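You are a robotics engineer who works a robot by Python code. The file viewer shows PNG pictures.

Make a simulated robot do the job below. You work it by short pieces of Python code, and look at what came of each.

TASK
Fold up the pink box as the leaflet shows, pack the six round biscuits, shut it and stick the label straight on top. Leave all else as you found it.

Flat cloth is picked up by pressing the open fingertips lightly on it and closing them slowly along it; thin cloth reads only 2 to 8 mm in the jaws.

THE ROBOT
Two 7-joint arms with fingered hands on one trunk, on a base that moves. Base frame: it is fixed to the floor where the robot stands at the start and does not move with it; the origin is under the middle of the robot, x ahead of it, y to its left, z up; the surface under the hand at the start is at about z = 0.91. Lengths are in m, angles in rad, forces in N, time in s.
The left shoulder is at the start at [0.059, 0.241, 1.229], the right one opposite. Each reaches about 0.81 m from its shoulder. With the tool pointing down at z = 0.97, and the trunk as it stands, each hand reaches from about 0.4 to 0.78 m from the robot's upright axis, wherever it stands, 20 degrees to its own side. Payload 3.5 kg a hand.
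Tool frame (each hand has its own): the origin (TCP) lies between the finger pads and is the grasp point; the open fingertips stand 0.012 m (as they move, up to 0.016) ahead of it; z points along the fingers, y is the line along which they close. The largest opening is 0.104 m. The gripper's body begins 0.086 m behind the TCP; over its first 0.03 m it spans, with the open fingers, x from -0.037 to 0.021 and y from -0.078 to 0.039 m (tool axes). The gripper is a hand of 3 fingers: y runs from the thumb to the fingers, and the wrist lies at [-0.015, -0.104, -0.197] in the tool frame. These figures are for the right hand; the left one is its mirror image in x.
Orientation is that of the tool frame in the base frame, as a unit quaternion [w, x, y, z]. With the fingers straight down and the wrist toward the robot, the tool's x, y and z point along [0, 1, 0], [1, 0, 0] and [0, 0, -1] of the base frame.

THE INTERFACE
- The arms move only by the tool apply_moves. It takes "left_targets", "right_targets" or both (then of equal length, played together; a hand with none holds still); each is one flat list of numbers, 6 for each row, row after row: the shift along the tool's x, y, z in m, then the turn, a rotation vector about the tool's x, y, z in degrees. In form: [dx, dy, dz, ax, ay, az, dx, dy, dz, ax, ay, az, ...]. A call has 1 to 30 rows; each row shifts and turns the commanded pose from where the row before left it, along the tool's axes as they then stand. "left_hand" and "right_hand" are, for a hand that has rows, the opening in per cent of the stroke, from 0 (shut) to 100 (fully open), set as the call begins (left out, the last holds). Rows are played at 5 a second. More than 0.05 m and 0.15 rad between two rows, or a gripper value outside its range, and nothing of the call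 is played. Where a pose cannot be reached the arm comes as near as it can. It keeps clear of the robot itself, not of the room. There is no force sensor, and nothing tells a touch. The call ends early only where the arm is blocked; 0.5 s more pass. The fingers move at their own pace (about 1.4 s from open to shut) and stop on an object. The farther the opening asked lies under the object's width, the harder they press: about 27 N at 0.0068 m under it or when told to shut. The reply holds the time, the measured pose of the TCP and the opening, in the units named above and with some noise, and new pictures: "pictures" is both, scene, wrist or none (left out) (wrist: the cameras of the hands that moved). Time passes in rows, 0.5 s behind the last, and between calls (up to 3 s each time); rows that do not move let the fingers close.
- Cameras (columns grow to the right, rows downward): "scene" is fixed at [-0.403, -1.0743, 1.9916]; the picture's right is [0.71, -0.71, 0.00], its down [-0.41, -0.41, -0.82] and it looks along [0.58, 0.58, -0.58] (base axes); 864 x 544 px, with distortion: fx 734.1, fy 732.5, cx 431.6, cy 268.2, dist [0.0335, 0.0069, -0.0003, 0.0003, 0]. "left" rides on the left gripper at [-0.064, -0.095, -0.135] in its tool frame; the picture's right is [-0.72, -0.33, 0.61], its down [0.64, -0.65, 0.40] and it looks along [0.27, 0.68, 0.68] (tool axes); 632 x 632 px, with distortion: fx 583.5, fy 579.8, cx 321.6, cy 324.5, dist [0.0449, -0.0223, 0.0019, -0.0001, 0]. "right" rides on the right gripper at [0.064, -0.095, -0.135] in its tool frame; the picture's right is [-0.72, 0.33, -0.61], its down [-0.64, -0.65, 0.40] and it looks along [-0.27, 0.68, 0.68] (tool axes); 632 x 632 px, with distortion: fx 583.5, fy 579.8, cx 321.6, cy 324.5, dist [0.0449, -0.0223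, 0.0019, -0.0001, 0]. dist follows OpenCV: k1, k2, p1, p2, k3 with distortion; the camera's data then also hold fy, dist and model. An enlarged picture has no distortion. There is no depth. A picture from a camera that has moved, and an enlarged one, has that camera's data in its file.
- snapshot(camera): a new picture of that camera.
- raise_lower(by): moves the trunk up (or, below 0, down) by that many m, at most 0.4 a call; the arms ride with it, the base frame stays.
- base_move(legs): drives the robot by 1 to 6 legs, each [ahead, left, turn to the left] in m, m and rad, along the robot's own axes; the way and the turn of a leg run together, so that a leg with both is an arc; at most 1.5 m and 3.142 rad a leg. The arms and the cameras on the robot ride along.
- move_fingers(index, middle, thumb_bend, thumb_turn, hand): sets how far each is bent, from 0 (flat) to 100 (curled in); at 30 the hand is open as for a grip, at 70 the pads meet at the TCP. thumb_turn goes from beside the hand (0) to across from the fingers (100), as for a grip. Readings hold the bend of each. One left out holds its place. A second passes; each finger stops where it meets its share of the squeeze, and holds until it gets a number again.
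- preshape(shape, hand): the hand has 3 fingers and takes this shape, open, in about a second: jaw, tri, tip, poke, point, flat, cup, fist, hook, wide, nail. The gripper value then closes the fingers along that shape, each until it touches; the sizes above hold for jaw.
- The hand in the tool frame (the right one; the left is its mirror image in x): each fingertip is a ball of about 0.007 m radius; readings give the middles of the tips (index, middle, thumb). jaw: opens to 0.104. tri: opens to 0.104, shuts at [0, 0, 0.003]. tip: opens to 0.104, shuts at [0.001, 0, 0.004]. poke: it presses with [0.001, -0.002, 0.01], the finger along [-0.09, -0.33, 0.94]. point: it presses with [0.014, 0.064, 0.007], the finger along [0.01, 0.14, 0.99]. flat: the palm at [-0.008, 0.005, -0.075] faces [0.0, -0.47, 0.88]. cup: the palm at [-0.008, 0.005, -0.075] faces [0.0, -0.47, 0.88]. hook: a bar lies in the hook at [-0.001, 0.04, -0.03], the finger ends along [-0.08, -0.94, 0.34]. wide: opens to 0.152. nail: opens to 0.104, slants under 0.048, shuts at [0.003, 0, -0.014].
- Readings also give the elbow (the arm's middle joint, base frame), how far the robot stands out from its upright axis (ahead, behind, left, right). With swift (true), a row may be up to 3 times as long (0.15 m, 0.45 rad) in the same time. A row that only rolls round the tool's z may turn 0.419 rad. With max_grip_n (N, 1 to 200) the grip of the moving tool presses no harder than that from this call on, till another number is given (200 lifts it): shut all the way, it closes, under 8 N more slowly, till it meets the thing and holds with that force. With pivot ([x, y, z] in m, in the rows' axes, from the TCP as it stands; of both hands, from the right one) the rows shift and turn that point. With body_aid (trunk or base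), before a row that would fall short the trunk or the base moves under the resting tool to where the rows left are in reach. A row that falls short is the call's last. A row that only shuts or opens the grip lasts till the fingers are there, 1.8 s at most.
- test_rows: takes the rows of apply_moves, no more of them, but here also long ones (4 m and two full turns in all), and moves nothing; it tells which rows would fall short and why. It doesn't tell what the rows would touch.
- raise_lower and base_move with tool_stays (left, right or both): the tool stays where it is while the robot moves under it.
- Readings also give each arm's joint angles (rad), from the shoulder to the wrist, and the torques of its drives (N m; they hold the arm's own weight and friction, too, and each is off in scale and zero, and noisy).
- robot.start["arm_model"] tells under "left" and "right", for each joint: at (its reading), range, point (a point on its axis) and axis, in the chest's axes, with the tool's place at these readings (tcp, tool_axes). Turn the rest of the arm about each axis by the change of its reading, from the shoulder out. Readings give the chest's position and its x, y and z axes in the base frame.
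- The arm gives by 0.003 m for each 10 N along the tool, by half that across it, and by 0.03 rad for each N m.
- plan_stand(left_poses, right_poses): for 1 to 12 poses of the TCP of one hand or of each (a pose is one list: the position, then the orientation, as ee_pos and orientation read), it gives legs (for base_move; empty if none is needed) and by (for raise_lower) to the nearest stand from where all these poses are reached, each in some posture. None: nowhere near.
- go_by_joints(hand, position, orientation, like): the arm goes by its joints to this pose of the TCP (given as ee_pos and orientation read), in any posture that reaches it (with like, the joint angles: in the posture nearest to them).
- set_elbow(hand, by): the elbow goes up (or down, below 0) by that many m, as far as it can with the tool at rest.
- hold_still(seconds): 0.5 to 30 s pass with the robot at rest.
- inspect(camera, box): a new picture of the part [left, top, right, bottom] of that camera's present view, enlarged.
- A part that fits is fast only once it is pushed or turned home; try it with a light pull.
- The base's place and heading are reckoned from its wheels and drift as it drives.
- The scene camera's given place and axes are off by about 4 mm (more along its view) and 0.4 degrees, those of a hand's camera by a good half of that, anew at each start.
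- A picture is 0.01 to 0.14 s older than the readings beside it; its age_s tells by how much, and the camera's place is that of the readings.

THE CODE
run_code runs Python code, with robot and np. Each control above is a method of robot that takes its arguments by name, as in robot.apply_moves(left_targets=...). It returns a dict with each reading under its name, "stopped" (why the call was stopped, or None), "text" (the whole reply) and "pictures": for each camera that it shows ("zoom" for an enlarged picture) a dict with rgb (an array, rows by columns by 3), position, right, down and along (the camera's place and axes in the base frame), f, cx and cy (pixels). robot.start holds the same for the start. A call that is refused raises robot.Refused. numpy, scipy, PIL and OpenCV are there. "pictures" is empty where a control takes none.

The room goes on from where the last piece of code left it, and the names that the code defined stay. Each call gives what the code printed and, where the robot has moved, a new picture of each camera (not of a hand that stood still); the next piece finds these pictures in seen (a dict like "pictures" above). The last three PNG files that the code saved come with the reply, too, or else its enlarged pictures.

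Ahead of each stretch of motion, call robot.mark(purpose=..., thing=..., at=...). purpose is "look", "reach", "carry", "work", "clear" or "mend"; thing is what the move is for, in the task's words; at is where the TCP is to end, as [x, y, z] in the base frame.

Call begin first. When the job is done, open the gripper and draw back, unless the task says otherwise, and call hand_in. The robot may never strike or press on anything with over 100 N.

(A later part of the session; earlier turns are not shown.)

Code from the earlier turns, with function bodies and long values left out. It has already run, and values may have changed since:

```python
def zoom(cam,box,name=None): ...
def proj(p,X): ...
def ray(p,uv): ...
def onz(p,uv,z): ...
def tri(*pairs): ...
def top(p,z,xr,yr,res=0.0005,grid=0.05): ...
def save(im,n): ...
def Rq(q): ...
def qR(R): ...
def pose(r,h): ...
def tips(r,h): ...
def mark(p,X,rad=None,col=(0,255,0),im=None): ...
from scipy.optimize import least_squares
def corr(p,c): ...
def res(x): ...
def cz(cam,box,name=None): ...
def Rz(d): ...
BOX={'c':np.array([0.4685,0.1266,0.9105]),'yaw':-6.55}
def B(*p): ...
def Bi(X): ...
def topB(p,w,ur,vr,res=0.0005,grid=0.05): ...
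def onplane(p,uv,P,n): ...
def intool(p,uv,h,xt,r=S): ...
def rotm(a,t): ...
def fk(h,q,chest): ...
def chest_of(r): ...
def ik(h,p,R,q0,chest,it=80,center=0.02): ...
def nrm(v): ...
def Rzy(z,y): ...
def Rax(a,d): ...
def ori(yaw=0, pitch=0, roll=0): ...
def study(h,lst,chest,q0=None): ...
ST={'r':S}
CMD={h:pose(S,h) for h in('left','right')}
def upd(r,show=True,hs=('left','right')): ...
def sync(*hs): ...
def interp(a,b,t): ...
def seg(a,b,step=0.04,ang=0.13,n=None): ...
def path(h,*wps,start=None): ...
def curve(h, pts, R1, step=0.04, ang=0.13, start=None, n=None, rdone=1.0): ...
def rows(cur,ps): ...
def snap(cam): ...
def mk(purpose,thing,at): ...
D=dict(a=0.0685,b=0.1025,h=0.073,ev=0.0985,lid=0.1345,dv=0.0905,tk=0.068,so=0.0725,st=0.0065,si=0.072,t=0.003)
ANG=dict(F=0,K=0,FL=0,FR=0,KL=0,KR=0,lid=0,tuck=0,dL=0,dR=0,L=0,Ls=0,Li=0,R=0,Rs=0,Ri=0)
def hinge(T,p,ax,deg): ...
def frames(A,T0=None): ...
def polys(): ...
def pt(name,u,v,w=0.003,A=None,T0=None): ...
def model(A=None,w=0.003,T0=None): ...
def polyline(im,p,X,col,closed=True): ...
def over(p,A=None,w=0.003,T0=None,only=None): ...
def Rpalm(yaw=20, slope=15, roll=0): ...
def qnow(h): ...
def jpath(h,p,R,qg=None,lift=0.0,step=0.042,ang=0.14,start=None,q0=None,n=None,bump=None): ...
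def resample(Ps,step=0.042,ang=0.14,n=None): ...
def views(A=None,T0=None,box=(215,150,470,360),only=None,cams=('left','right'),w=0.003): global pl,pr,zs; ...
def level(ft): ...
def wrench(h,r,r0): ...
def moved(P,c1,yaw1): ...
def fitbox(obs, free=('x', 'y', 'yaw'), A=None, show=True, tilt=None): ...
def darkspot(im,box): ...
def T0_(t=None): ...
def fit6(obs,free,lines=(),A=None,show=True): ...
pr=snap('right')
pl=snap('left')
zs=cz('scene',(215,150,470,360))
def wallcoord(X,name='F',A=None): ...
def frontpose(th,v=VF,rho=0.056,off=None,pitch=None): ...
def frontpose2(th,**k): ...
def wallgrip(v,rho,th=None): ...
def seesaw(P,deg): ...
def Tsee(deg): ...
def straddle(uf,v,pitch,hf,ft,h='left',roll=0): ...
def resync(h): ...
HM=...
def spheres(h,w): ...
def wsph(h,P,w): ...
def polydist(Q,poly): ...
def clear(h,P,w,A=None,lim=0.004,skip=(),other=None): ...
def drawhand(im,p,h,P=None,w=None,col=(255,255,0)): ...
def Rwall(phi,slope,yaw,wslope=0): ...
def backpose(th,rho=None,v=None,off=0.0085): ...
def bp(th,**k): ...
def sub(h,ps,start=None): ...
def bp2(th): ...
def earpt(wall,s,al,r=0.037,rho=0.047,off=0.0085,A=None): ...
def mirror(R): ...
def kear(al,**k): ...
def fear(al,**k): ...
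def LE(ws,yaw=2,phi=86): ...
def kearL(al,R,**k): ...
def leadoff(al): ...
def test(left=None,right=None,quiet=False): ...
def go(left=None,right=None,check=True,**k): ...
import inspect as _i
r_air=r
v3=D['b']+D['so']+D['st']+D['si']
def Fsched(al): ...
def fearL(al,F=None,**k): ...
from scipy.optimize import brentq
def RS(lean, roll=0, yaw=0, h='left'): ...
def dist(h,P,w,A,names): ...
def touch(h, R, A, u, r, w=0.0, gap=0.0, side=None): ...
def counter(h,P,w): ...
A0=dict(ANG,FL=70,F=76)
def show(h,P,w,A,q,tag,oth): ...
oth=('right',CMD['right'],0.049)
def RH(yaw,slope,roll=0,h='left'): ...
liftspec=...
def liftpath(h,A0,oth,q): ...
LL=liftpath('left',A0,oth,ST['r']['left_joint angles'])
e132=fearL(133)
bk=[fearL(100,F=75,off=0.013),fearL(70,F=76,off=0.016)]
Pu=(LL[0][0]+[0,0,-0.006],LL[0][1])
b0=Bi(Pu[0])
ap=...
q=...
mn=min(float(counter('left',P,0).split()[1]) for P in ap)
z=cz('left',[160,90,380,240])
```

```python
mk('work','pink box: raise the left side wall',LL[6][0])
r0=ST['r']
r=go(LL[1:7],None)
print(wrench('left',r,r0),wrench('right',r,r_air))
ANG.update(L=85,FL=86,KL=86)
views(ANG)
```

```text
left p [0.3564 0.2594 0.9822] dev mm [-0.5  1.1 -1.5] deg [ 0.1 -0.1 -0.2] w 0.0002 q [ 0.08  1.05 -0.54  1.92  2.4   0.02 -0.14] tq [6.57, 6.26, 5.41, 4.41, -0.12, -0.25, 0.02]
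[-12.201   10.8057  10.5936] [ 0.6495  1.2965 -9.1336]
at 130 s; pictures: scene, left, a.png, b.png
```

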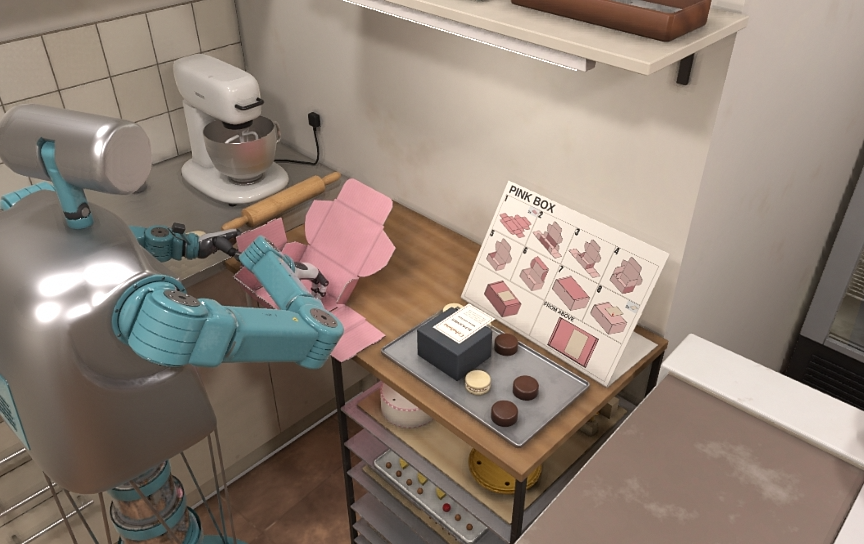

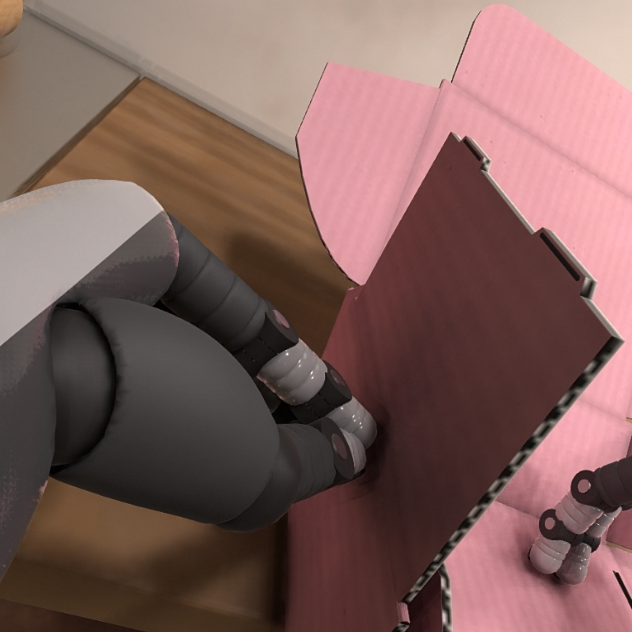

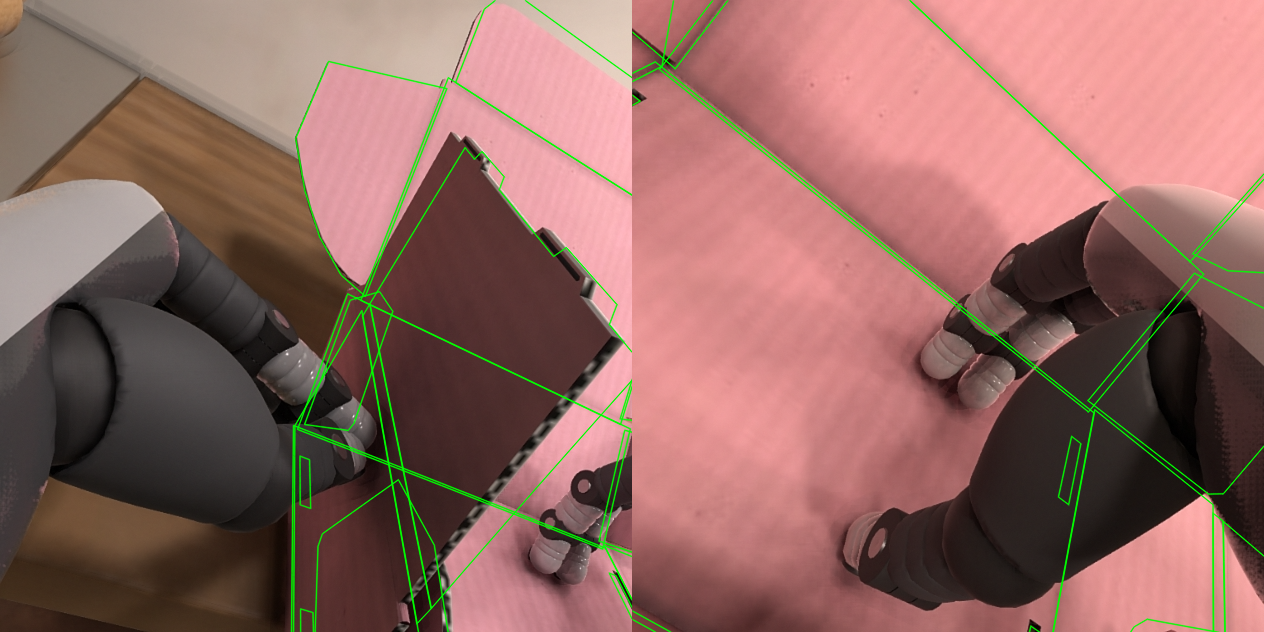

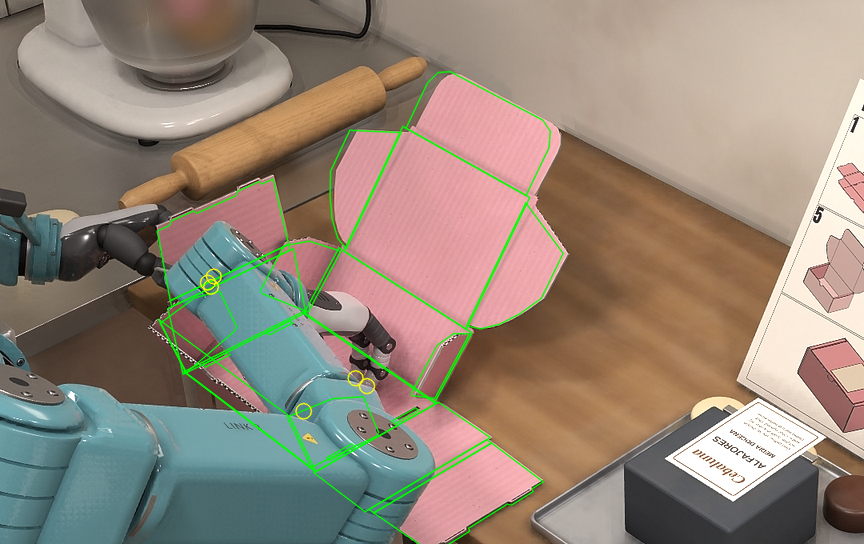

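```python
mk('work','pink box: crease the left side wall',LL[-1][0])
r0=ST['r']
r=go(LL[7:],None)
ANG.update(L=110,FL=120,KL=120,F=62,K=45)
views(ANG)
```

```text
left p [0.3578 0.2287 0.9857] dev mm [-1.7  3.1  0.2] deg [-0.   0.1  0.1] w 0.0002 q [ 0.45  1.14 -0.99  1.98  2.52  0.2  -0.17] tq [7.83, 5.33, 4.46, 4.71, -0.18, -0.45, 0.0]
at 131 s; pictures: scene, left, a.png, b.png
```

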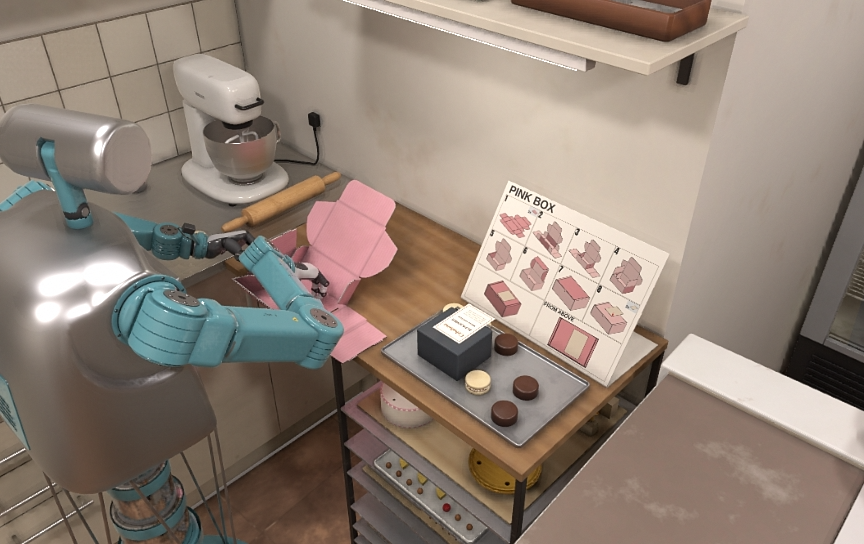

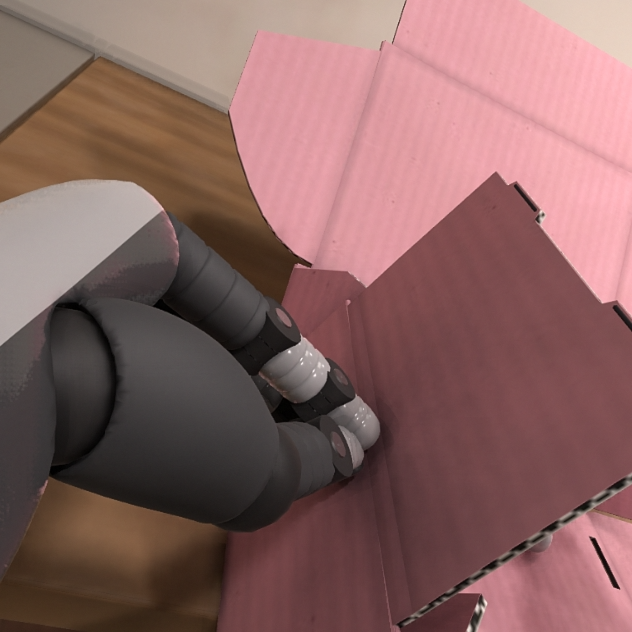

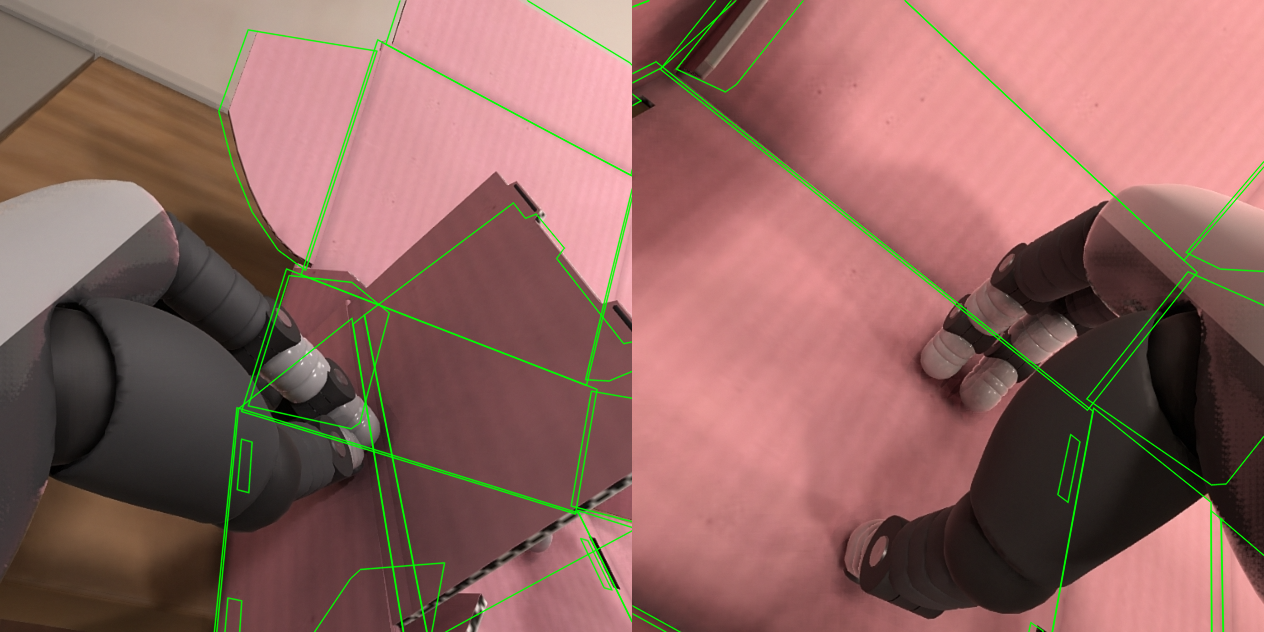

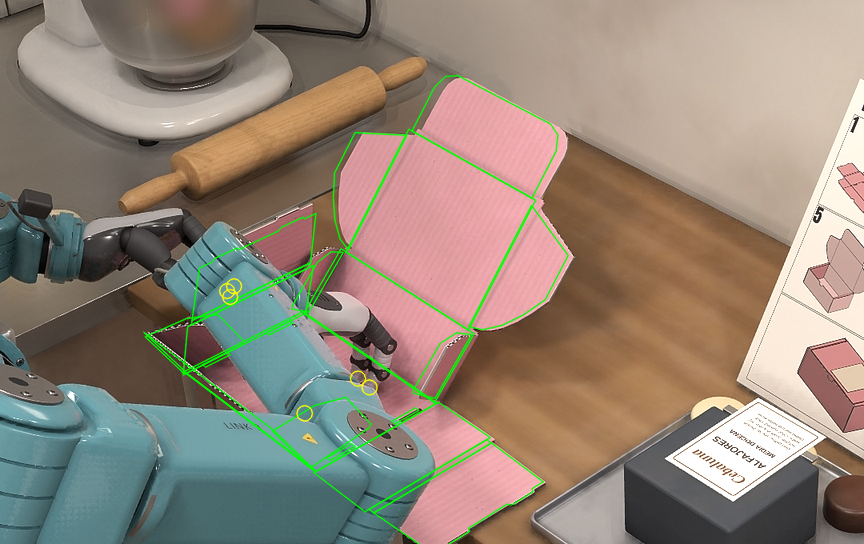

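```python
obs=[(pl,'Li',(.063,v3,0),(497,173)),(pl,'L',(.0703,D['b']+D['so'],0),(348,300)),(pl,'dL',(.247,.1555,.003),(258,32)),(pl,'dL',(.202,.1555,.003),(230,110)),
 (zs,'Ri',(.063,-v3,.003),(546,485)),(zs,'dR',(.247,-.1555,.003),(574,256)),(zs,'Li',(.063,v3,.003),(312,204)),(zs,'R',(.0703,-D['b']-D['so'],.003),(491,440)),(pl,'base',(.05,-.0965,.003),(594,538)),(pl,'base',(.0225,-.0965,.003),(617,587))]
ANG.update(fit6(obs,['x','y','yaw','K','lid','L']))
print(np.round(Bi(tips(ST['r'],'right')),3))
# reach study for the holder pose and the rolling poses
ch=chest_of(ST['r'])
def RA(yaw=0,slope=15,tilt=0):
    # right hand pointing left, fingers toward +u; yaw>0: tips swing forward (toward the robot); tilt>0: fingers lower than thumb
    z=np.array([0,np.cos(np.radians(slope)),-np.sin(np.radians(slope))])
    return Rz(BOX['yaw']+yaw)@Rax(z,tilt)@Rzy(z,[1,0,0])
print(np.round(RA(10,15,10),2))
study('right',[('A%d'%s,B(0,-0.08,0.04),RA(0,s)) for s in (10,20)]+[('entry',B(0.035,-0.085,0.035),RA(12,20))],ch,ST['r']['right_joint angles'])
study('left',[('hold',B(0.004,-0.02,0.015),ori(0,4)),('R1',B(-0.01,0.22,0.1),RS(25,0)),('R1b',B(-0.01,0.05,0.09),RS(25,0)),('R2',B(-0.005,0.1,0.03),RS(20,0)),('R2',B(-0.005,0.1,0.03),RS(0,0))],ch,ST['r']['left_joint angles'])
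```

```text
c [0.3726 0.1311 0.9097] yaw -1.47 {'pit': 0.0, 'rol': 0.0} {'K': 49.0, 'lid': -2.7, 'L': 104.7} res mm [1.3 2.5 1.3 1.2 0.6 1.6 0.4 2.5 2.3 1.9]
[[ 0.032 -0.026  0.011]
 [ 0.032 -0.044  0.01 ]
 [-0.033 -0.034  0.011]]
[[ 0.13  0.98 -0.14]
 [ 0.28  0.1   0.96]
 [ 0.95 -0.17 -0.26]]
A10            err 0.000 0.00 margin 0.96 q [ 0.58  0.56 -1.11  1.56  0.58  0.07  1.6 ] elb [ 0.08 -0.34  1.05] wr [ 0.26 -0.14  0.97]
A20            err 0.000 0.00 margin 0.84 q [ 0.54  0.55 -1.01  1.67  0.63 -0.2   1.41] elb [ 0.07 -0.34  1.05] wr [ 0.26 -0.14  1.  ]
entry          err 0.000 0.00 margin 0.77 q [ 1.17  0.54 -1.8   1.33  0.72  0.3   1.81] elb [ 0.18 -0.33  1.15] wr [ 0.34 -0.16  1.  ]
hold           err 0.042 0.43 margin 0.00 q [ 1.71  0.46 -2.57  1.92  2.86  0.88 -0.49] elb [0.21 0.4  1.27] wr [0.23 0.24 1.05]
R1             err 0.000 0.00 margin 0.76 q [ 1.27  1.27 -1.39  1.75  1.99 -0.83 -1.52] elb [0.05 0.56 1.24] wr [0.3  0.46 1.19]
R1b            err 0.000 0.00 margin 0.57 q [ 1.2   0.93 -1.34  1.95  1.37 -0.79 -0.79] elb [0.12 0.51 1.2 ] wr [0.3  0.29 1.18]
R2             err 0.000 0.00 margin 0.76 q [ 1.    0.94 -1.2   1.75  1.55 -0.83 -1.11] elb [0.1  0.51 1.17] wr [0.32 0.34 1.13]
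R2             err 0.000 0.00 margin 0.78 q [ 1.06  0.74 -1.11  1.42  1.72 -1.22 -1.13] elb [0.14 0.47 1.16] wr [0.39 0.34 1.14]
at 131 s; pictures: none, as the robot has not moved
```

```python
A1=dict(ANG,L=58,F=72,FL=80,KL=80,K=48,lid=0)
relL=[touch('left',RH(yaw,sl),dict(A1,L=L),u,r,gap=g)[0] for L,yaw,sl,u,r,g in[(90,70,20,-0.015,0.074,0),(70,62,17,-0.03,0.074,0.0),(52,55,17,-0.05,0.074,0.002)]]
holdL=(B(0.002,-0.02,0.024),RS(8,0))
pL=curve('left',[B(-0.13,0.20,0.075),B(-0.16,0.12,0.17),B(-0.02,-0.02,0.19),B(0.002,-0.02,0.10),holdL[0]],holdL[1],step=0.027,start=relL[-1],rdone=0.8)
hovR=(B(0.025,-0.15,0.05),RA(8,20))
pR=curve('right',[B(0.0,-0.036,0.11),B(0.0,-0.06,0.15),B(0.01,-0.19,0.13),hovR[0]],hovR[1],n=len(pL)-3)
pR+=[pR[-1]]*3
ql,qr=ST['r']['left_joint angles'],ST['r']['right_joint angles']
for P in relL: ql=ik('left',*P,ql,ch)[0]
for i,(a,b) in enumerate(zip(pL,pR)):
    wl=np.interp(i,[0,4],[0,0.05])
    ql,e1,_,_=ik('left',*a,ql,ch); qr,e2,_,_=ik('right',*b,qr,ch)
    print(i,np.round(Bi(a[0]),3),clear('left',a,wl,A1,0.008,other=('right',b,0.05)),'|',np.round(Bi(b[0]),3),clear('right',b,np.interp(i,[0,5],[0.05,0.05]),A1,0.008),'|',np.round(ql[4:],1),np.round(qr[4:],1),'%.3f %.3f'%(e1,e2))
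print(test(relL+pL,[CMD['right']]*3+pR,True)[:300])
```

```text
0 [-0.064  0.166  0.056]  | [-0.002 -0.034  0.024]  | [1.8 0.5 0.5] [ 0.4 -1.4  1.4] 0.000 0.000
1 [-0.077  0.169  0.063]  | [-0.002 -0.035  0.037]  | [1.6 0.5 0.6] [ 0.4 -1.4  1.5] 0.000 0.000
2 [-0.09   0.168  0.073] Li/itip 6 | [-0.001 -0.036  0.048]  | [1.5 0.5 0.7] [ 0.4 -1.4  1.5] 0.000 0.000
3 [-0.099  0.163  0.085] Li/itip 1 | [-0.001 -0.038  0.06 ]  | [1.3 0.5 0.7] [ 0.5 -1.4  1.5] 0.000 0.000
4 [-0.105  0.154  0.097] Li/mDIP -4 | [-0.001 -0.041  0.072]  | [1.2 0.4 0.8] [ 0.5 -1.3  1.5] 0.000 0.000
5 [-0.108  0.143  0.108] Li/mPIP -3 | [-0.    -0.046  0.083]  | [1.1 0.3 0.8] [ 0.5 -1.3  1.5] 0.000 0.000
6 [-0.107  0.131  0.117]  | [ 0.    -0.051  0.094]  | [0.8 0.2 1. ] [ 0.5 -1.2  1.5] 0.000 0.000
7 [-0.104  0.117  0.126]  | [ 0.001 -0.059  0.103]  | [0.3 0.2 1.4] [ 0.6 -1.2  1.5] 0.000 0.000
8 [-0.099  0.104  0.132]  | [ 0.002 -0.068  0.111]  | [-0.2  0.2  1.9] [ 0.6 -1.2  1.5] 0.000 0.000
9 [-0.093  0.09   0.137]  | [ 0.003 -0.078  0.117]  | [-0.5  0.2  2.2] [ 0.6 -1.1  1.4] 0.000 0.000
10 [-0.086  0.076  0.14 ]  | [ 0.004 -0.09   0.12 ]  | [-0.7  0.2  2.4] [ 0.7 -1.   1.4] 0.000 0.000
11 [-0.077  0.063  0.142]  | [ 0.005 -0.102  0.121]  | [-0.8  0.2  2.4] [ 0.7 -1.   1.4] 0.000 0.000
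12 [-0.068  0.05   0.142]  | [ 0.007 -0.114  0.12 ]  | [-0.8  0.3  2.4] [ 0.8 -0.9  1.3] 0.000 0.000
13 [-0.059  0.037  0.141]  | [ 0.009 -0.125  0.117]  | [-0.9  0.3  2.5] [ 0.8 -0.8  1.2] 0.000 0.000
14 [-0.049  0.025  0.137]  | [ 0.011 -0.136  0.112]  | [-1.   0.4  2.5] [ 0.9 -0.7  1.2] 0.000 0.000
15 [-0.039  0.014  0.131]  | [ 0.013 -0.145  0.105]  | [-1.1  0.5  2.5] [ 1.  -0.6  1.1] 0.000 0.000
16 [-0.03   0.005  0.123]  | [ 0.015 -0.152  0.095]  | [-1.2  0.6  2.5] [ 1.2 -0.6  0.9] 0.000 0.000
17 [-0.021 -0.004  0.112]  | [ 0.018 -0.156  0.084]  | [-1.3  0.7  2.5] [ 1.3 -0.5  0.8] 0.000 0.000
18 [-0.013 -0.01   0.1  ]  | [ 0.021 -0.157  0.073]  | [-1.4  0.8  2.4] [ 1.5 -0.5  0.6] 0.000 0.000
19 [-0.007 -0.015  0.086]  | [ 0.023 -0.154  0.061]  | [-1.4  0.9  2.4] [ 1.6 -0.5  0.4] 0.000 0.000
20 [-0.003 -0.018  0.071]  | [ 0.025 -0.15   0.05 ]  | [-1.5  0.9  2.4] [ 1.6 -0.7  0.2] 0.000 0.000
21 [ 0.    -0.019  0.056]  | [ 0.025 -0.15   0.05 ]  | [-1.5  0.9  2.3] [ 1.6 -0.7  0.2] 0.000 0.000
22 [ 0.002 -0.02   0.04 ]  | [ 0.025 -0.15   0.05 ]  | [-1.5  0.9  2.3] [ 1.5 -0.7  0.2] 0.000 0.000
23 [ 0.002 -0.02   0.024]  | [ 0.025 -0.15   0.05 ]  | [-1.6  0.9  2.3] [ 1.5 -0.8  0.2] 0.000 0.000
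every row is in reach
left fingertips at the last pose, as now bent (base frame): [[0.37, 0.109, 0.928], [0.384, 0.109, 0.93], [0.376, 0.113, 0.932]]
right fingertips at the last pose, as now bent (base frame): [[0.425, -0.009, 0.963], [0.426, -0.015, 0.947], [0.36, -0.019, 0.957]]
at 131 s; pictures: scene
```

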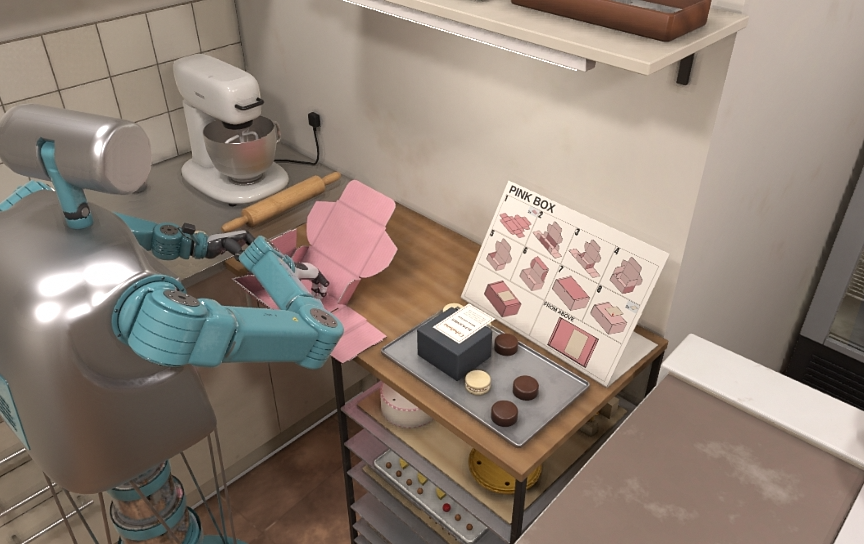

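```python
pL=curve('left',[B(-0.135,0.195,0.07),B(-0.165,0.12,0.16),B(-0.02,-0.02,0.19),B(0.002,-0.02,0.10),holdL[0]],holdL[1],step=0.035,start=relL[-1],rdone=0.9)
pR=curve('right',[B(0.0,-0.036,0.12),B(0.0,-0.06,0.16),B(0.01,-0.20,0.14),hovR[0]],hovR[1],n=len(pL)-3); pR+=[pR[-1]]*3
for i,(a,b) in enumerate(zip(pL,pR)):
    c1=clear('left',a,0,A1,0.008,other=('right',b,0.1)); c2=clear('right',b,np.interp(i,[0,4],[0.06,0.104]),A1,0.008)
    if c1 or c2: print(i,c1,'|',c2)
print(len(pL))
mk('clear','pink box: left side wall',relL[-1][0])
go(relL,None,show=False)
mk('reach','pink box: base (left), front and back walls (right)',holdL[0])
r=go(pL,pR,rh=100)
r_airL=r
ANG.update(A1)
views(ANG)
```

```text
21
left p [0.3723 0.1121 0.9321] dev mm [-1.8  1.  -1.6] deg [-0.4  0.1 -0. ] w 0.0002 q [ 0.91  0.48 -0.96  1.54  1.31 -1.18 -0.9 ] tq [12.79, 1.18, 4.97, 4.04, 0.3, 0.48, 0.18]
right p [ 0.3941 -0.0177  0.9588] dev mm [ 0.3  1.8 -0.9] deg [-0.1 -0.1 -0.3] w 0.1028 q [ 0.56  0.63 -0.83  1.52  1.89 -0.42  0.16] tq [13.11, 4.01, 3.47, 3.73, 0.29, 0.12, -0.08]
at 137 s; pictures: scene, right, left, a.png, b.png
```

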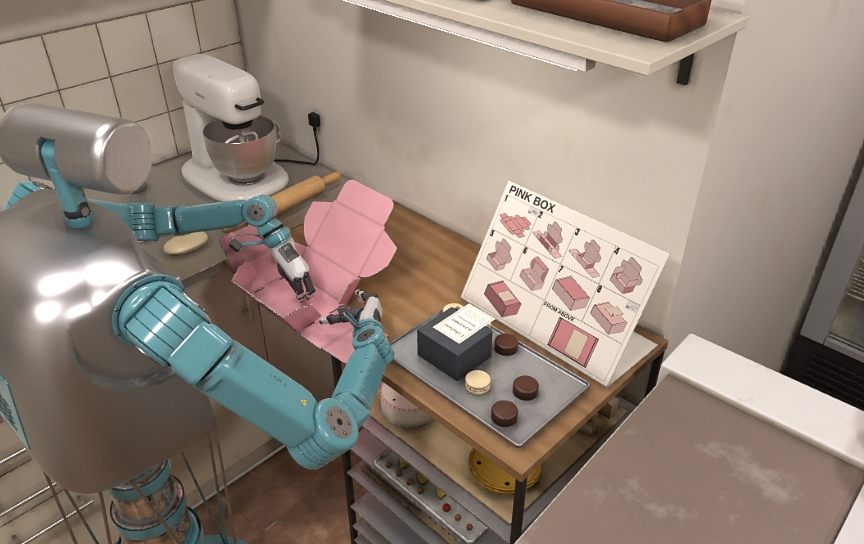

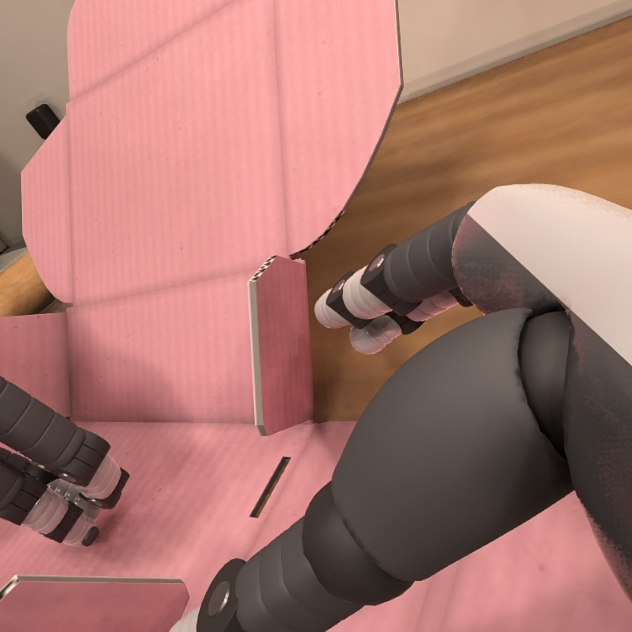

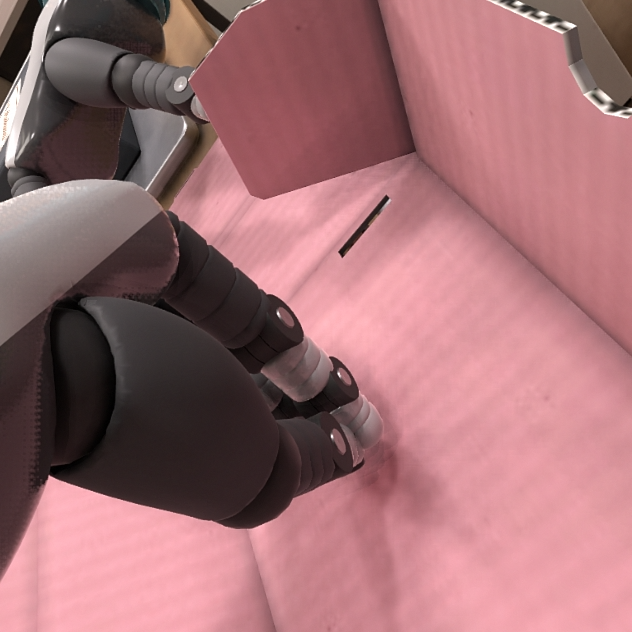

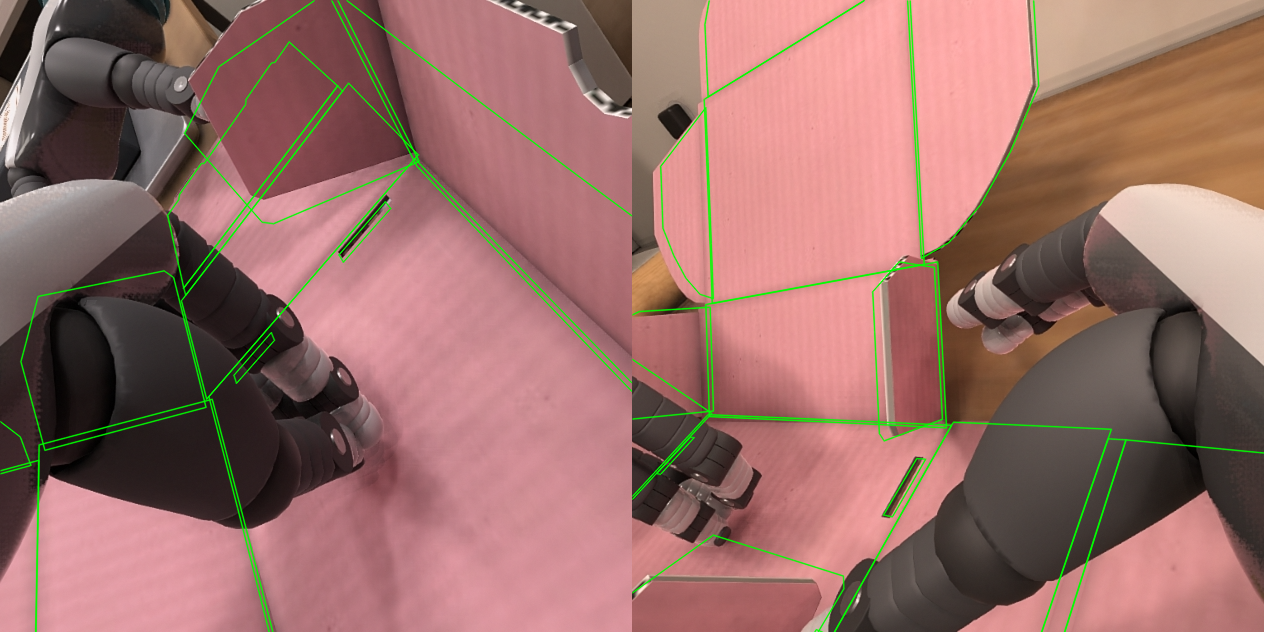

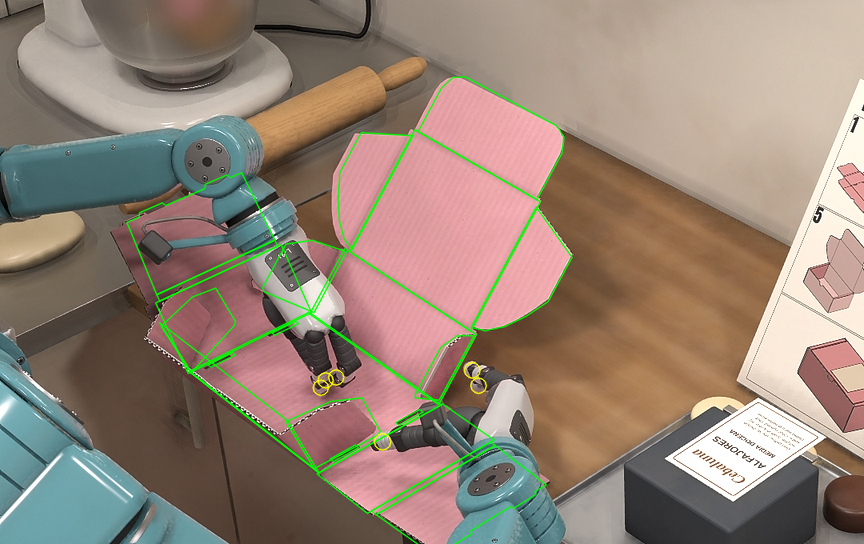

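```python
P=CMD['left']; tgt=(P[0]+[0,0,-0.0125],P[1])
mk('work','pink box: hold the base down',tgt[0])
r=go(path('left',(tgt[0],tgt[1],0.007)),None,lh=0)
print(wrench('left',r,r_airL))
mk('reach','pink box: front and back walls',CMD['right'][0])
r=robot.preshape(shape='wide',hand='right'); upd(r)
print(r['right_bend'],r['right_fingertips'],r['right_grip_width'])
ANG.update(F=60,L=48,FL=72)
views(ANG)
print(np.round(Bi(tips(ST['r'],'right')),3))
```

```text
left p [0.3734 0.1102 0.925 ] dev mm [-0.7 -0.9  3.8] deg [-0.6 -0.1  0. ] w 0.0002 q [ 0.9   0.48 -0.96  1.52  1.31 -1.17 -0.91] tq [8.52, 2.25, 2.18, 2.18, -0.23, -0.38, -0.05]
[-0.5889  0.3229 -8.8458]
left p [0.3734 0.1103 0.925 ] dev mm [-0.7 -0.8  3.8] deg [-0.6 -0.   0. ] w 0.0002 q [ 0.9   0.48 -0.96  1.52  1.31 -1.17 -0.91] tq [8.91, 1.71, 1.94, 1.79, -0.32, -0.44, 0.01]
right p [ 0.3938 -0.0178  0.959 ] dev mm [ 0.   1.7 -0.7] deg [ 0.  -0.2 -0.3] w 0.15 q [ 0.56  0.62 -0.83  1.52  1.89 -0.42  0.16] tq [12.75, 4.27, 3.48, 3.72, 0.27, 0.16, -0.06]
[15.0, 18.0, 0.0, 100.0] [[0.0053, 0.0817, -0.0147], [-0.0106, 0.0806, -0.0114], [0.0012, -0.0835, -0.014]] 0.15
[[ 0.108 -0.149  0.06 ]
 [ 0.107 -0.152  0.044]
 [-0.056 -0.172  0.055]]
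at 139 s; pictures: scene, right, left, a.png, b.png
```

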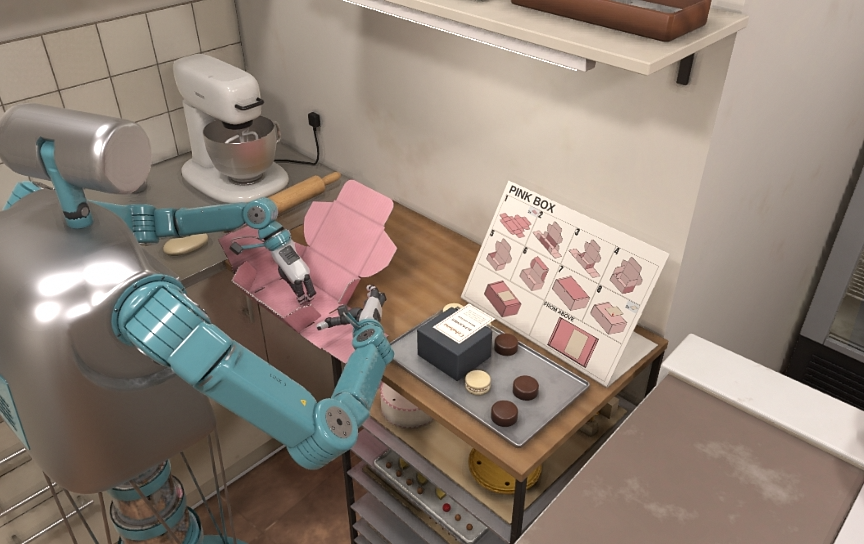

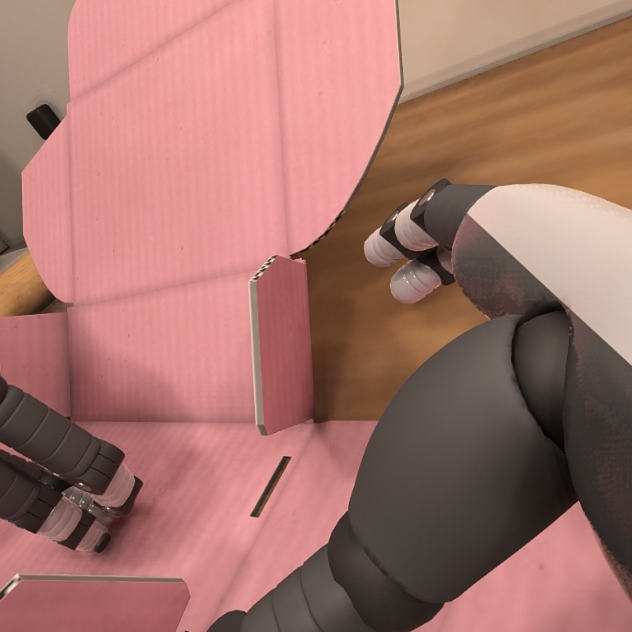

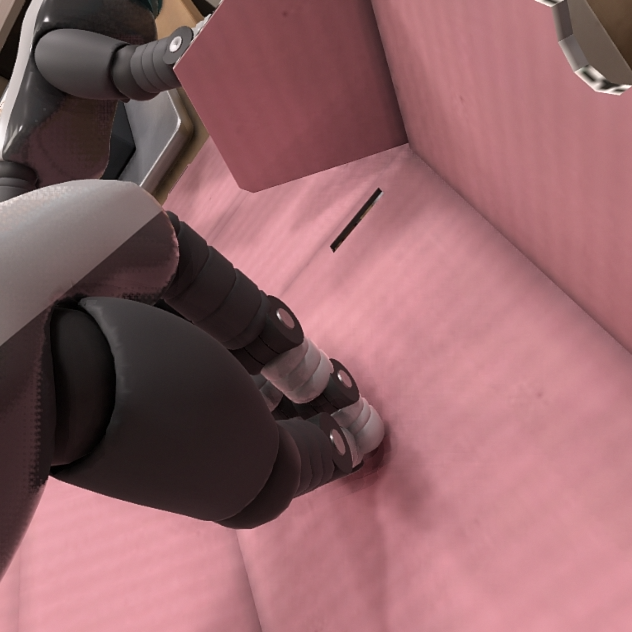

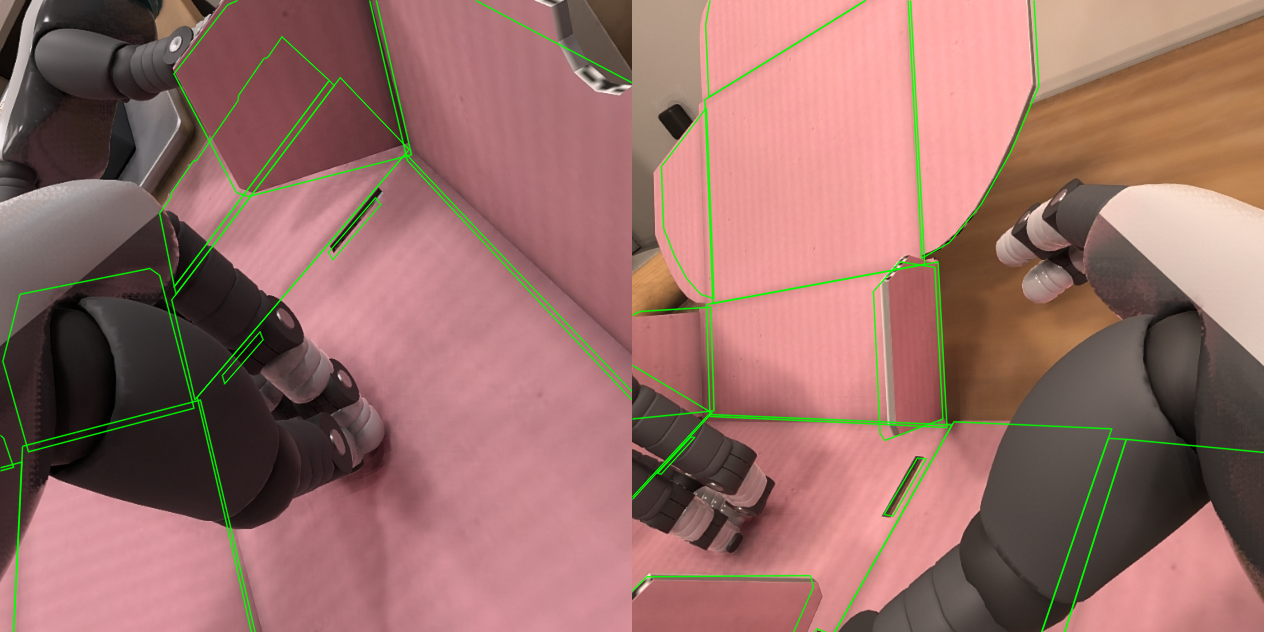

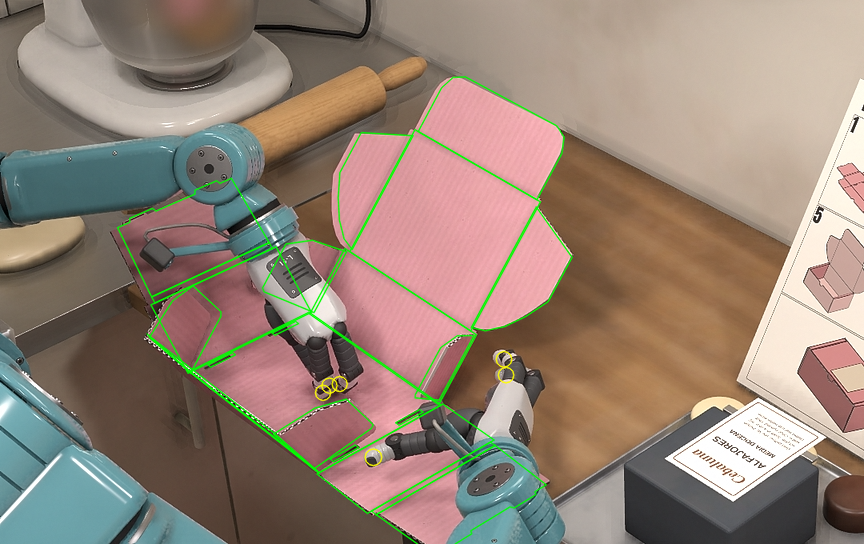

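```python
z1=cz('right',[330,150,520,340]); z2=cz('scene',[310,275,400,340]); 
save(z1['rgb'],'c.png'); save(z2['rgb'],'d.png')
```

```text
at 139 s; pictures: c.png, d.png
```

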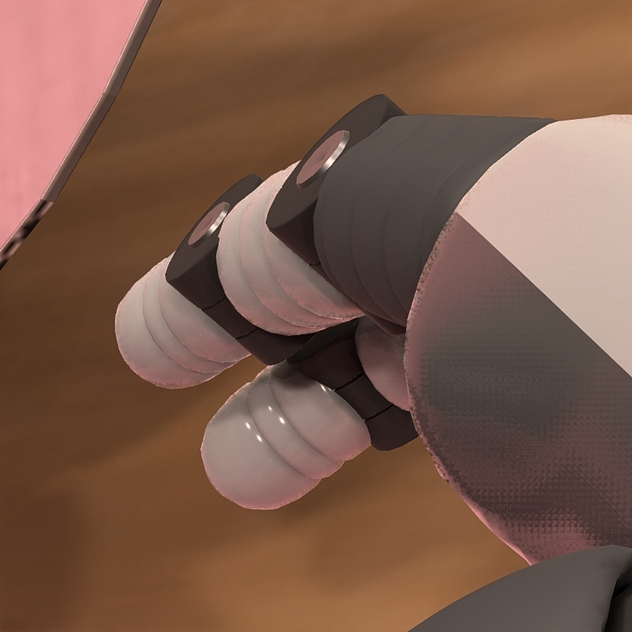

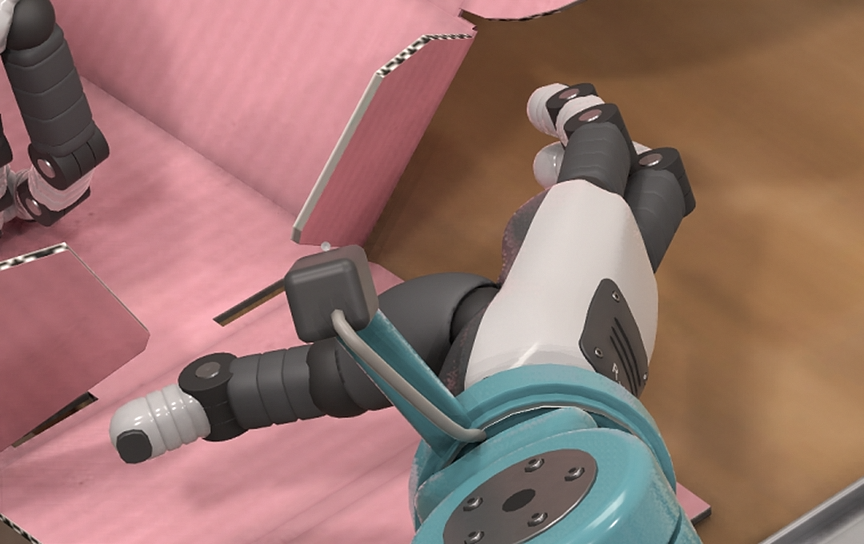

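```python
Pr=pose(ST['r'],'right')
def tl(X): return np.round((np.array(X)-Pr[0])@Pr[1],4)
def onx(p,px,x):
    o,d=ray(p,px); o=(o-Pr[0])@Pr[1]; d=d@Pr[1]; return np.round(o+d*(x-o[0])/d[0],4)
print('iPIP',onx(z1,(323,157),0.0175),onx(z2,(591,115),0.0175))
print('iDIP',onx(z1,(208,223),0.015),onx(z2,(570,93),0.015))
print('itip',onx(z1,(167,335),0.0053),onx(z2,(550,112),0.0053))
print('mtip',onx(z1,(255,455),-0.0106),onx(z2,(555,165),-0.0106))
print('mPIP',onx(z2,(650,160),-0.004))
print('tIP',onx(z2,(207,370),0.009),'ttip',onx(z2,(137,428),0.001))
```

```text
iPIP [ 0.0175  0.0681 -0.048 ] [ 0.0175  0.0637 -0.0495]
iDIP [ 0.015   0.083  -0.0246] [ 0.015   0.0775 -0.0266]
itip [ 0.0053  0.0892 -0.0059] [ 0.0053  0.0818 -0.0099]
mtip [-0.0106  0.0813 -0.008 ] [-0.0106  0.0797 -0.007 ]
mPIP [-0.004   0.0775 -0.0501]
tIP [ 0.009  -0.0639 -0.0236] ttip [ 0.001  -0.0826 -0.0118]
at 139 s; pictures: none, as the robot has not moved
```

```python
HM[0.15]={'i':[[0.01,0.028,-0.076],[0.008,0.063,-0.053],[0.006,0.077,-0.031],[0.0053,0.0817,-0.0147]],
          'm':[[-0.012,0.035,-0.081],[-0.014,0.074,-0.057],[-0.012,0.084,-0.03],[-0.0106,0.0806,-0.0114]],
          't':[[0,-0.025,-0.095],[0,-0.034,-0.071],[0,-0.046,-0.052],[0,-0.065,-0.028],[0.001,-0.0835,-0.014]]}
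src=_i.getsource(spheres).replace('ks=[0.0,0.05,0.104]','ks=[0.0,0.05,0.104,0.15]'); exec(src)
WM=np.array([-0.0106,0.0806,-0.0114]); WT=np.array([0.001,-0.0835,-0.014])
# refit
obs=[(pr,'base',(.05,-.0965,.003),(288,458)),(pr,'base',(.0225,-.0965,.003),(254,516)),(pl,'base',(-.05,-.0965,.003),(381,190)),(pl,'base',(-.0225,-.0965,.003),(332,249)),
 (pr,'dR',(.202,-.1555,.003),(399,90)),(pr,'dL',(.247,.1555,.003),(22,173)),(pr,'KR',(.123,-.164,.003),(249,280)),(pr,'KR',(.0755,-.164,.003),(256,428)),
 (pl,'FR',(-.0755,-.164,.003),(239,188)),(pl,'FR',(-.123,-.164,.003),(174,67)),(pr,'FR',(-.0755,-.164,0),(182,582)),(zs,'Li',(-.063,v3,.003),(110,232)),(zs,'F',(-.1415,.1,.003),(149,336))]
ANG.update(fit6(obs,['x','y','yaw','K','lid','KR','F','FR','L']))
def PA(M,yaw,slope,hT):
    def f(t): R=RA(yaw,slope,t); return (R@(WT-WM))[2]+M[2]-hT
    R=RA(yaw,slope,brentq(f,-40,40)); return (B(*M)-R@WM,R)
def wallangle(P,w,name,A,lo=40):
    for a in np.arange(lo,110,0.5):
        if dist('right',P,w,dict(A,**{name:a}),[name])[0]>0: return a
keys=[((0.128,-0.118,0.028),19,20,0.035),((0.127,-0.082,0.026),22,20,0.03),((0.10,-0.082,0.03),20,21,0.022),((0.079,-0.084,0.037),14,22,0.015),((0.0765,-0.09,0.04),6,22,0.013),((0.077,-0.09,0.038),4,20,0.028),((0.078,-0.089,0.036),2.5,18,0.043),((0.078,-0.088,0.035),1.5,16,0.057)]
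KA=[PA(*k) for k in keys]; q=ST['r']['right_joint angles']
for P in KA:
    K=max(ANG['K'],wallangle(P,0.15,'K',ANG)); F=max(ANG['F'],wallangle(P,0.15,'F',ANG,lo=round(ANG['F'])))
    A=dict(ANG,K=K,F=F); q,ep,_,pts=ik('right',*P,q,chest_of(ST['r']))
    print('T',np.round(Bi(P[0]+P[1]@WT),3),'K',K,'F',F,'|',clear('right',P,0.15,A,0.008,skip=('K','F'),other=('left',CMD['left'],0)),np.round(q,1),'%.3f'%ep)
```

```text
c [0.3694 0.1302 0.9097] yaw -0.55 {'pit': 0.0, 'rol': 0.0} {'K': 45.2, 'lid': 5.0, 'KR': 65.8, 'F': 60.9, 'FR': 70.0, 'L': 45.8} res mm [1.3 1.2 1.9 0.6 2.  1.5 1.7 0.9 0.9 1.5 1.5 0.5 3.9]
T [-0.027 -0.172  0.035] K 45.16784284642976 F 61.0 |  [ 0.6  0.3 -0.5  1.1  1.8 -1.  -0.2] 0.000
T [-0.025 -0.145  0.03 ] K 48.0 F 61.0 | lid/iDIP 3; KR/iDIP 1; dR/iPIP -1 [ 0.6  0.2 -0.4  1.   1.7 -1.  -0.2] 0.000
T [-0.052 -0.144  0.022] K 71.0 F 61.0 | KR/iDIP 0 [ 0.5  0.2 -0.4  1.2  1.7 -1.  -0.2] 0.000
T [-0.076 -0.135  0.015] K 45.16784284642976 F 61.0 | KR/mDIP -10; R/ttip 6 [ 0.4  0.2 -0.4  1.4  1.6 -0.9 -0.3] 0.000
T [-0.083 -0.121  0.013] K 45.16784284642976 F 61.0 | KR/iPIP -10; R/ttip 7 [ 0.3  0.2 -0.4  1.5  1.6 -0.7 -0.2] 0.000
T [-0.086 -0.108  0.028] K 45.16784284642976 F 62.5 | KR/mDIP -10; FR/ttip 1 [ 0.3  0.3 -0.5  1.6  1.5 -0.6  0.1] 0.000
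T [-0.086 -0.097  0.043] K 45.16784284642976 F 98.5 | KR/mDIP -10; FR/tIP 2 [ 0.3  0.3 -0.6  1.6  1.3 -0.5  0.4] 0.000
T [-0.085 -0.089  0.057] K 45.16784284642976 F 61.0 | KR/mDIP -10; FR/tIP -11 [ 0.3  0.3 -0.6  1.7  1.1 -0.5  0.7] 0.000
at 139 s; pictures: none, as the robot has not moved
```

```python
def PA2(M,vT,hT,slope):
    def f(x):
        T=np.array(M)+Rz(-BOX['yaw'])@RA(x[0],slope,x[1])@(WT-WM); return [(T[1]-vT)*100,(T[2]-hT)*100]
    x=least_squares(f,[5,0]).x; R=RA(x[0],slope,x[1]); return (B(*M)-R@WM,R),x
def wallangle(P,w,name,A,lo=40,names=None):
    for a in np.arange(105,lo,-0.5):
        if dist('right',P,w,dict(A,**{name:a}),names or [name])[0]<0: return a
    return lo
keys=[((0.128,-0.118,0.024),-0.172,0.033,20),((0.126,-0.084,0.02),-0.146,0.026,20),((0.10,-0.083,0.026),-0.144,0.021,21),((0.080,-0.084,0.036),-0.137,0.016,22),((0.0775,-0.088,0.04),-0.122,0.013,22),((0.0775,-0.088,0.039),-0.108,0.016,22),((0.078,-0.088,0.037),-0.104,0.03,20),((0.0785,-0.088,0.036),-0.1,0.044,18),((0.0785,-0.088,0.035),-0.098,0.057,16)]
KA=[];q=ST['r']['right_joint angles']
for k in keys:
    P,x=PA2(*k); KA.append(P)
    K=wallangle(P,0.15,'K',ANG,45,['K','lid','dR']); F=wallangle(P,0.15,'F',ANG,61,['F'])
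    A=dict(ANG,K=K,F=F); q,ep,_,pts=ik('right',*P,q,chest_of(ST['r']))
    print('T',np.round(Bi(P[0]+P[1]@WT),3),np.round(x),'K',K,dist('right',P,0.15,A,['K','lid','dR'])[1:],'F',F,dist('right',P,0.15,A,['F'])[1:],'|',clear('right',P,0.15,A,0.008,skip=('K','F'),other=('left',CMD['left'],0)),np.round(q,1),'%.3f'%ep)
```

```text
T [-0.027 -0.172  0.033] [19. -1.] K 45 ('dR', 'itip') F 61 ('F', 'ttip') |  [ 0.6  0.3 -0.5  1.1  1.8 -1.  -0.2] 0.000
T [-0.026 -0.146  0.026] [22. -2.] K 45 ('K', 'iDIP') F 61 ('F', 'ttip') | lid/iDIP 4; KR/iDIP 1; dR/iDIP 2 [ 0.6  0.2 -0.4  1.   1.7 -1.  -0.2] 0.000
T [-0.053 -0.144  0.021] [20. -6.] K 69.0 ('K', 'iDIP') F 61 ('F', 'ttip') | KR/iDIP 0 [ 0.5  0.2 -0.4  1.2  1.7 -1.  -0.2] 0.000
T [-0.074 -0.137  0.016] [ 15. -12.] K 93.5 ('K', 'iDIP') F 61 ('F', 'ttip') | KR/iDIP 1; R/ttip 7 [ 0.4  0.2 -0.4  1.3  1.6 -0.9 -0.3] 0.000
T [-0.081 -0.122  0.013] [  7. -15.] K 96.5 ('K', 'iDIP') F 61 ('F', 'ttip') | KR/iDIP 0; R/ttip 6 [ 0.3  0.2 -0.4  1.5  1.6 -0.7 -0.2] 0.000
T [-0.084 -0.108  0.016] [  3. -13.] K 98.5 ('K', 'iDIP') F 61 ('F', 'ttip') | KR/iDIP 1; FR/ttip 3; dR/iPIP 8 [ 0.3  0.3 -0.4  1.5  1.5 -0.6 -0.1] 0.000
T [-0.086 -0.104  0.03 ] [ 4. -7.] K 96.0 ('K', 'iDIP') F 78.0 ('F', 'ttip') | KR/iDIP 1; FR/ttip 1 [ 0.3  0.3 -0.5  1.6  1.4 -0.5  0.1] 0.000
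T [-0.085 -0.1    0.044] [ 4. -1.] K 93.0 ('K', 'iDIP') F 92.0 ('F', 'tIP') | KR/iDIP 0; FR/tIP 1 [ 0.3  0.3 -0.6  1.6  1.4 -0.5  0.4] 0.000
T [-0.084 -0.098  0.057] [5. 4.] K 91.0 ('K', 'iDIP') F 95.5 ('F', 'tIP') | KR/iDIP 0; FR/tIP 1 [ 0.3  0.4 -0.6  1.6  1.3 -0.5  0.6] 0.000
at 139 s; pictures: none, as the robot has not moved
```

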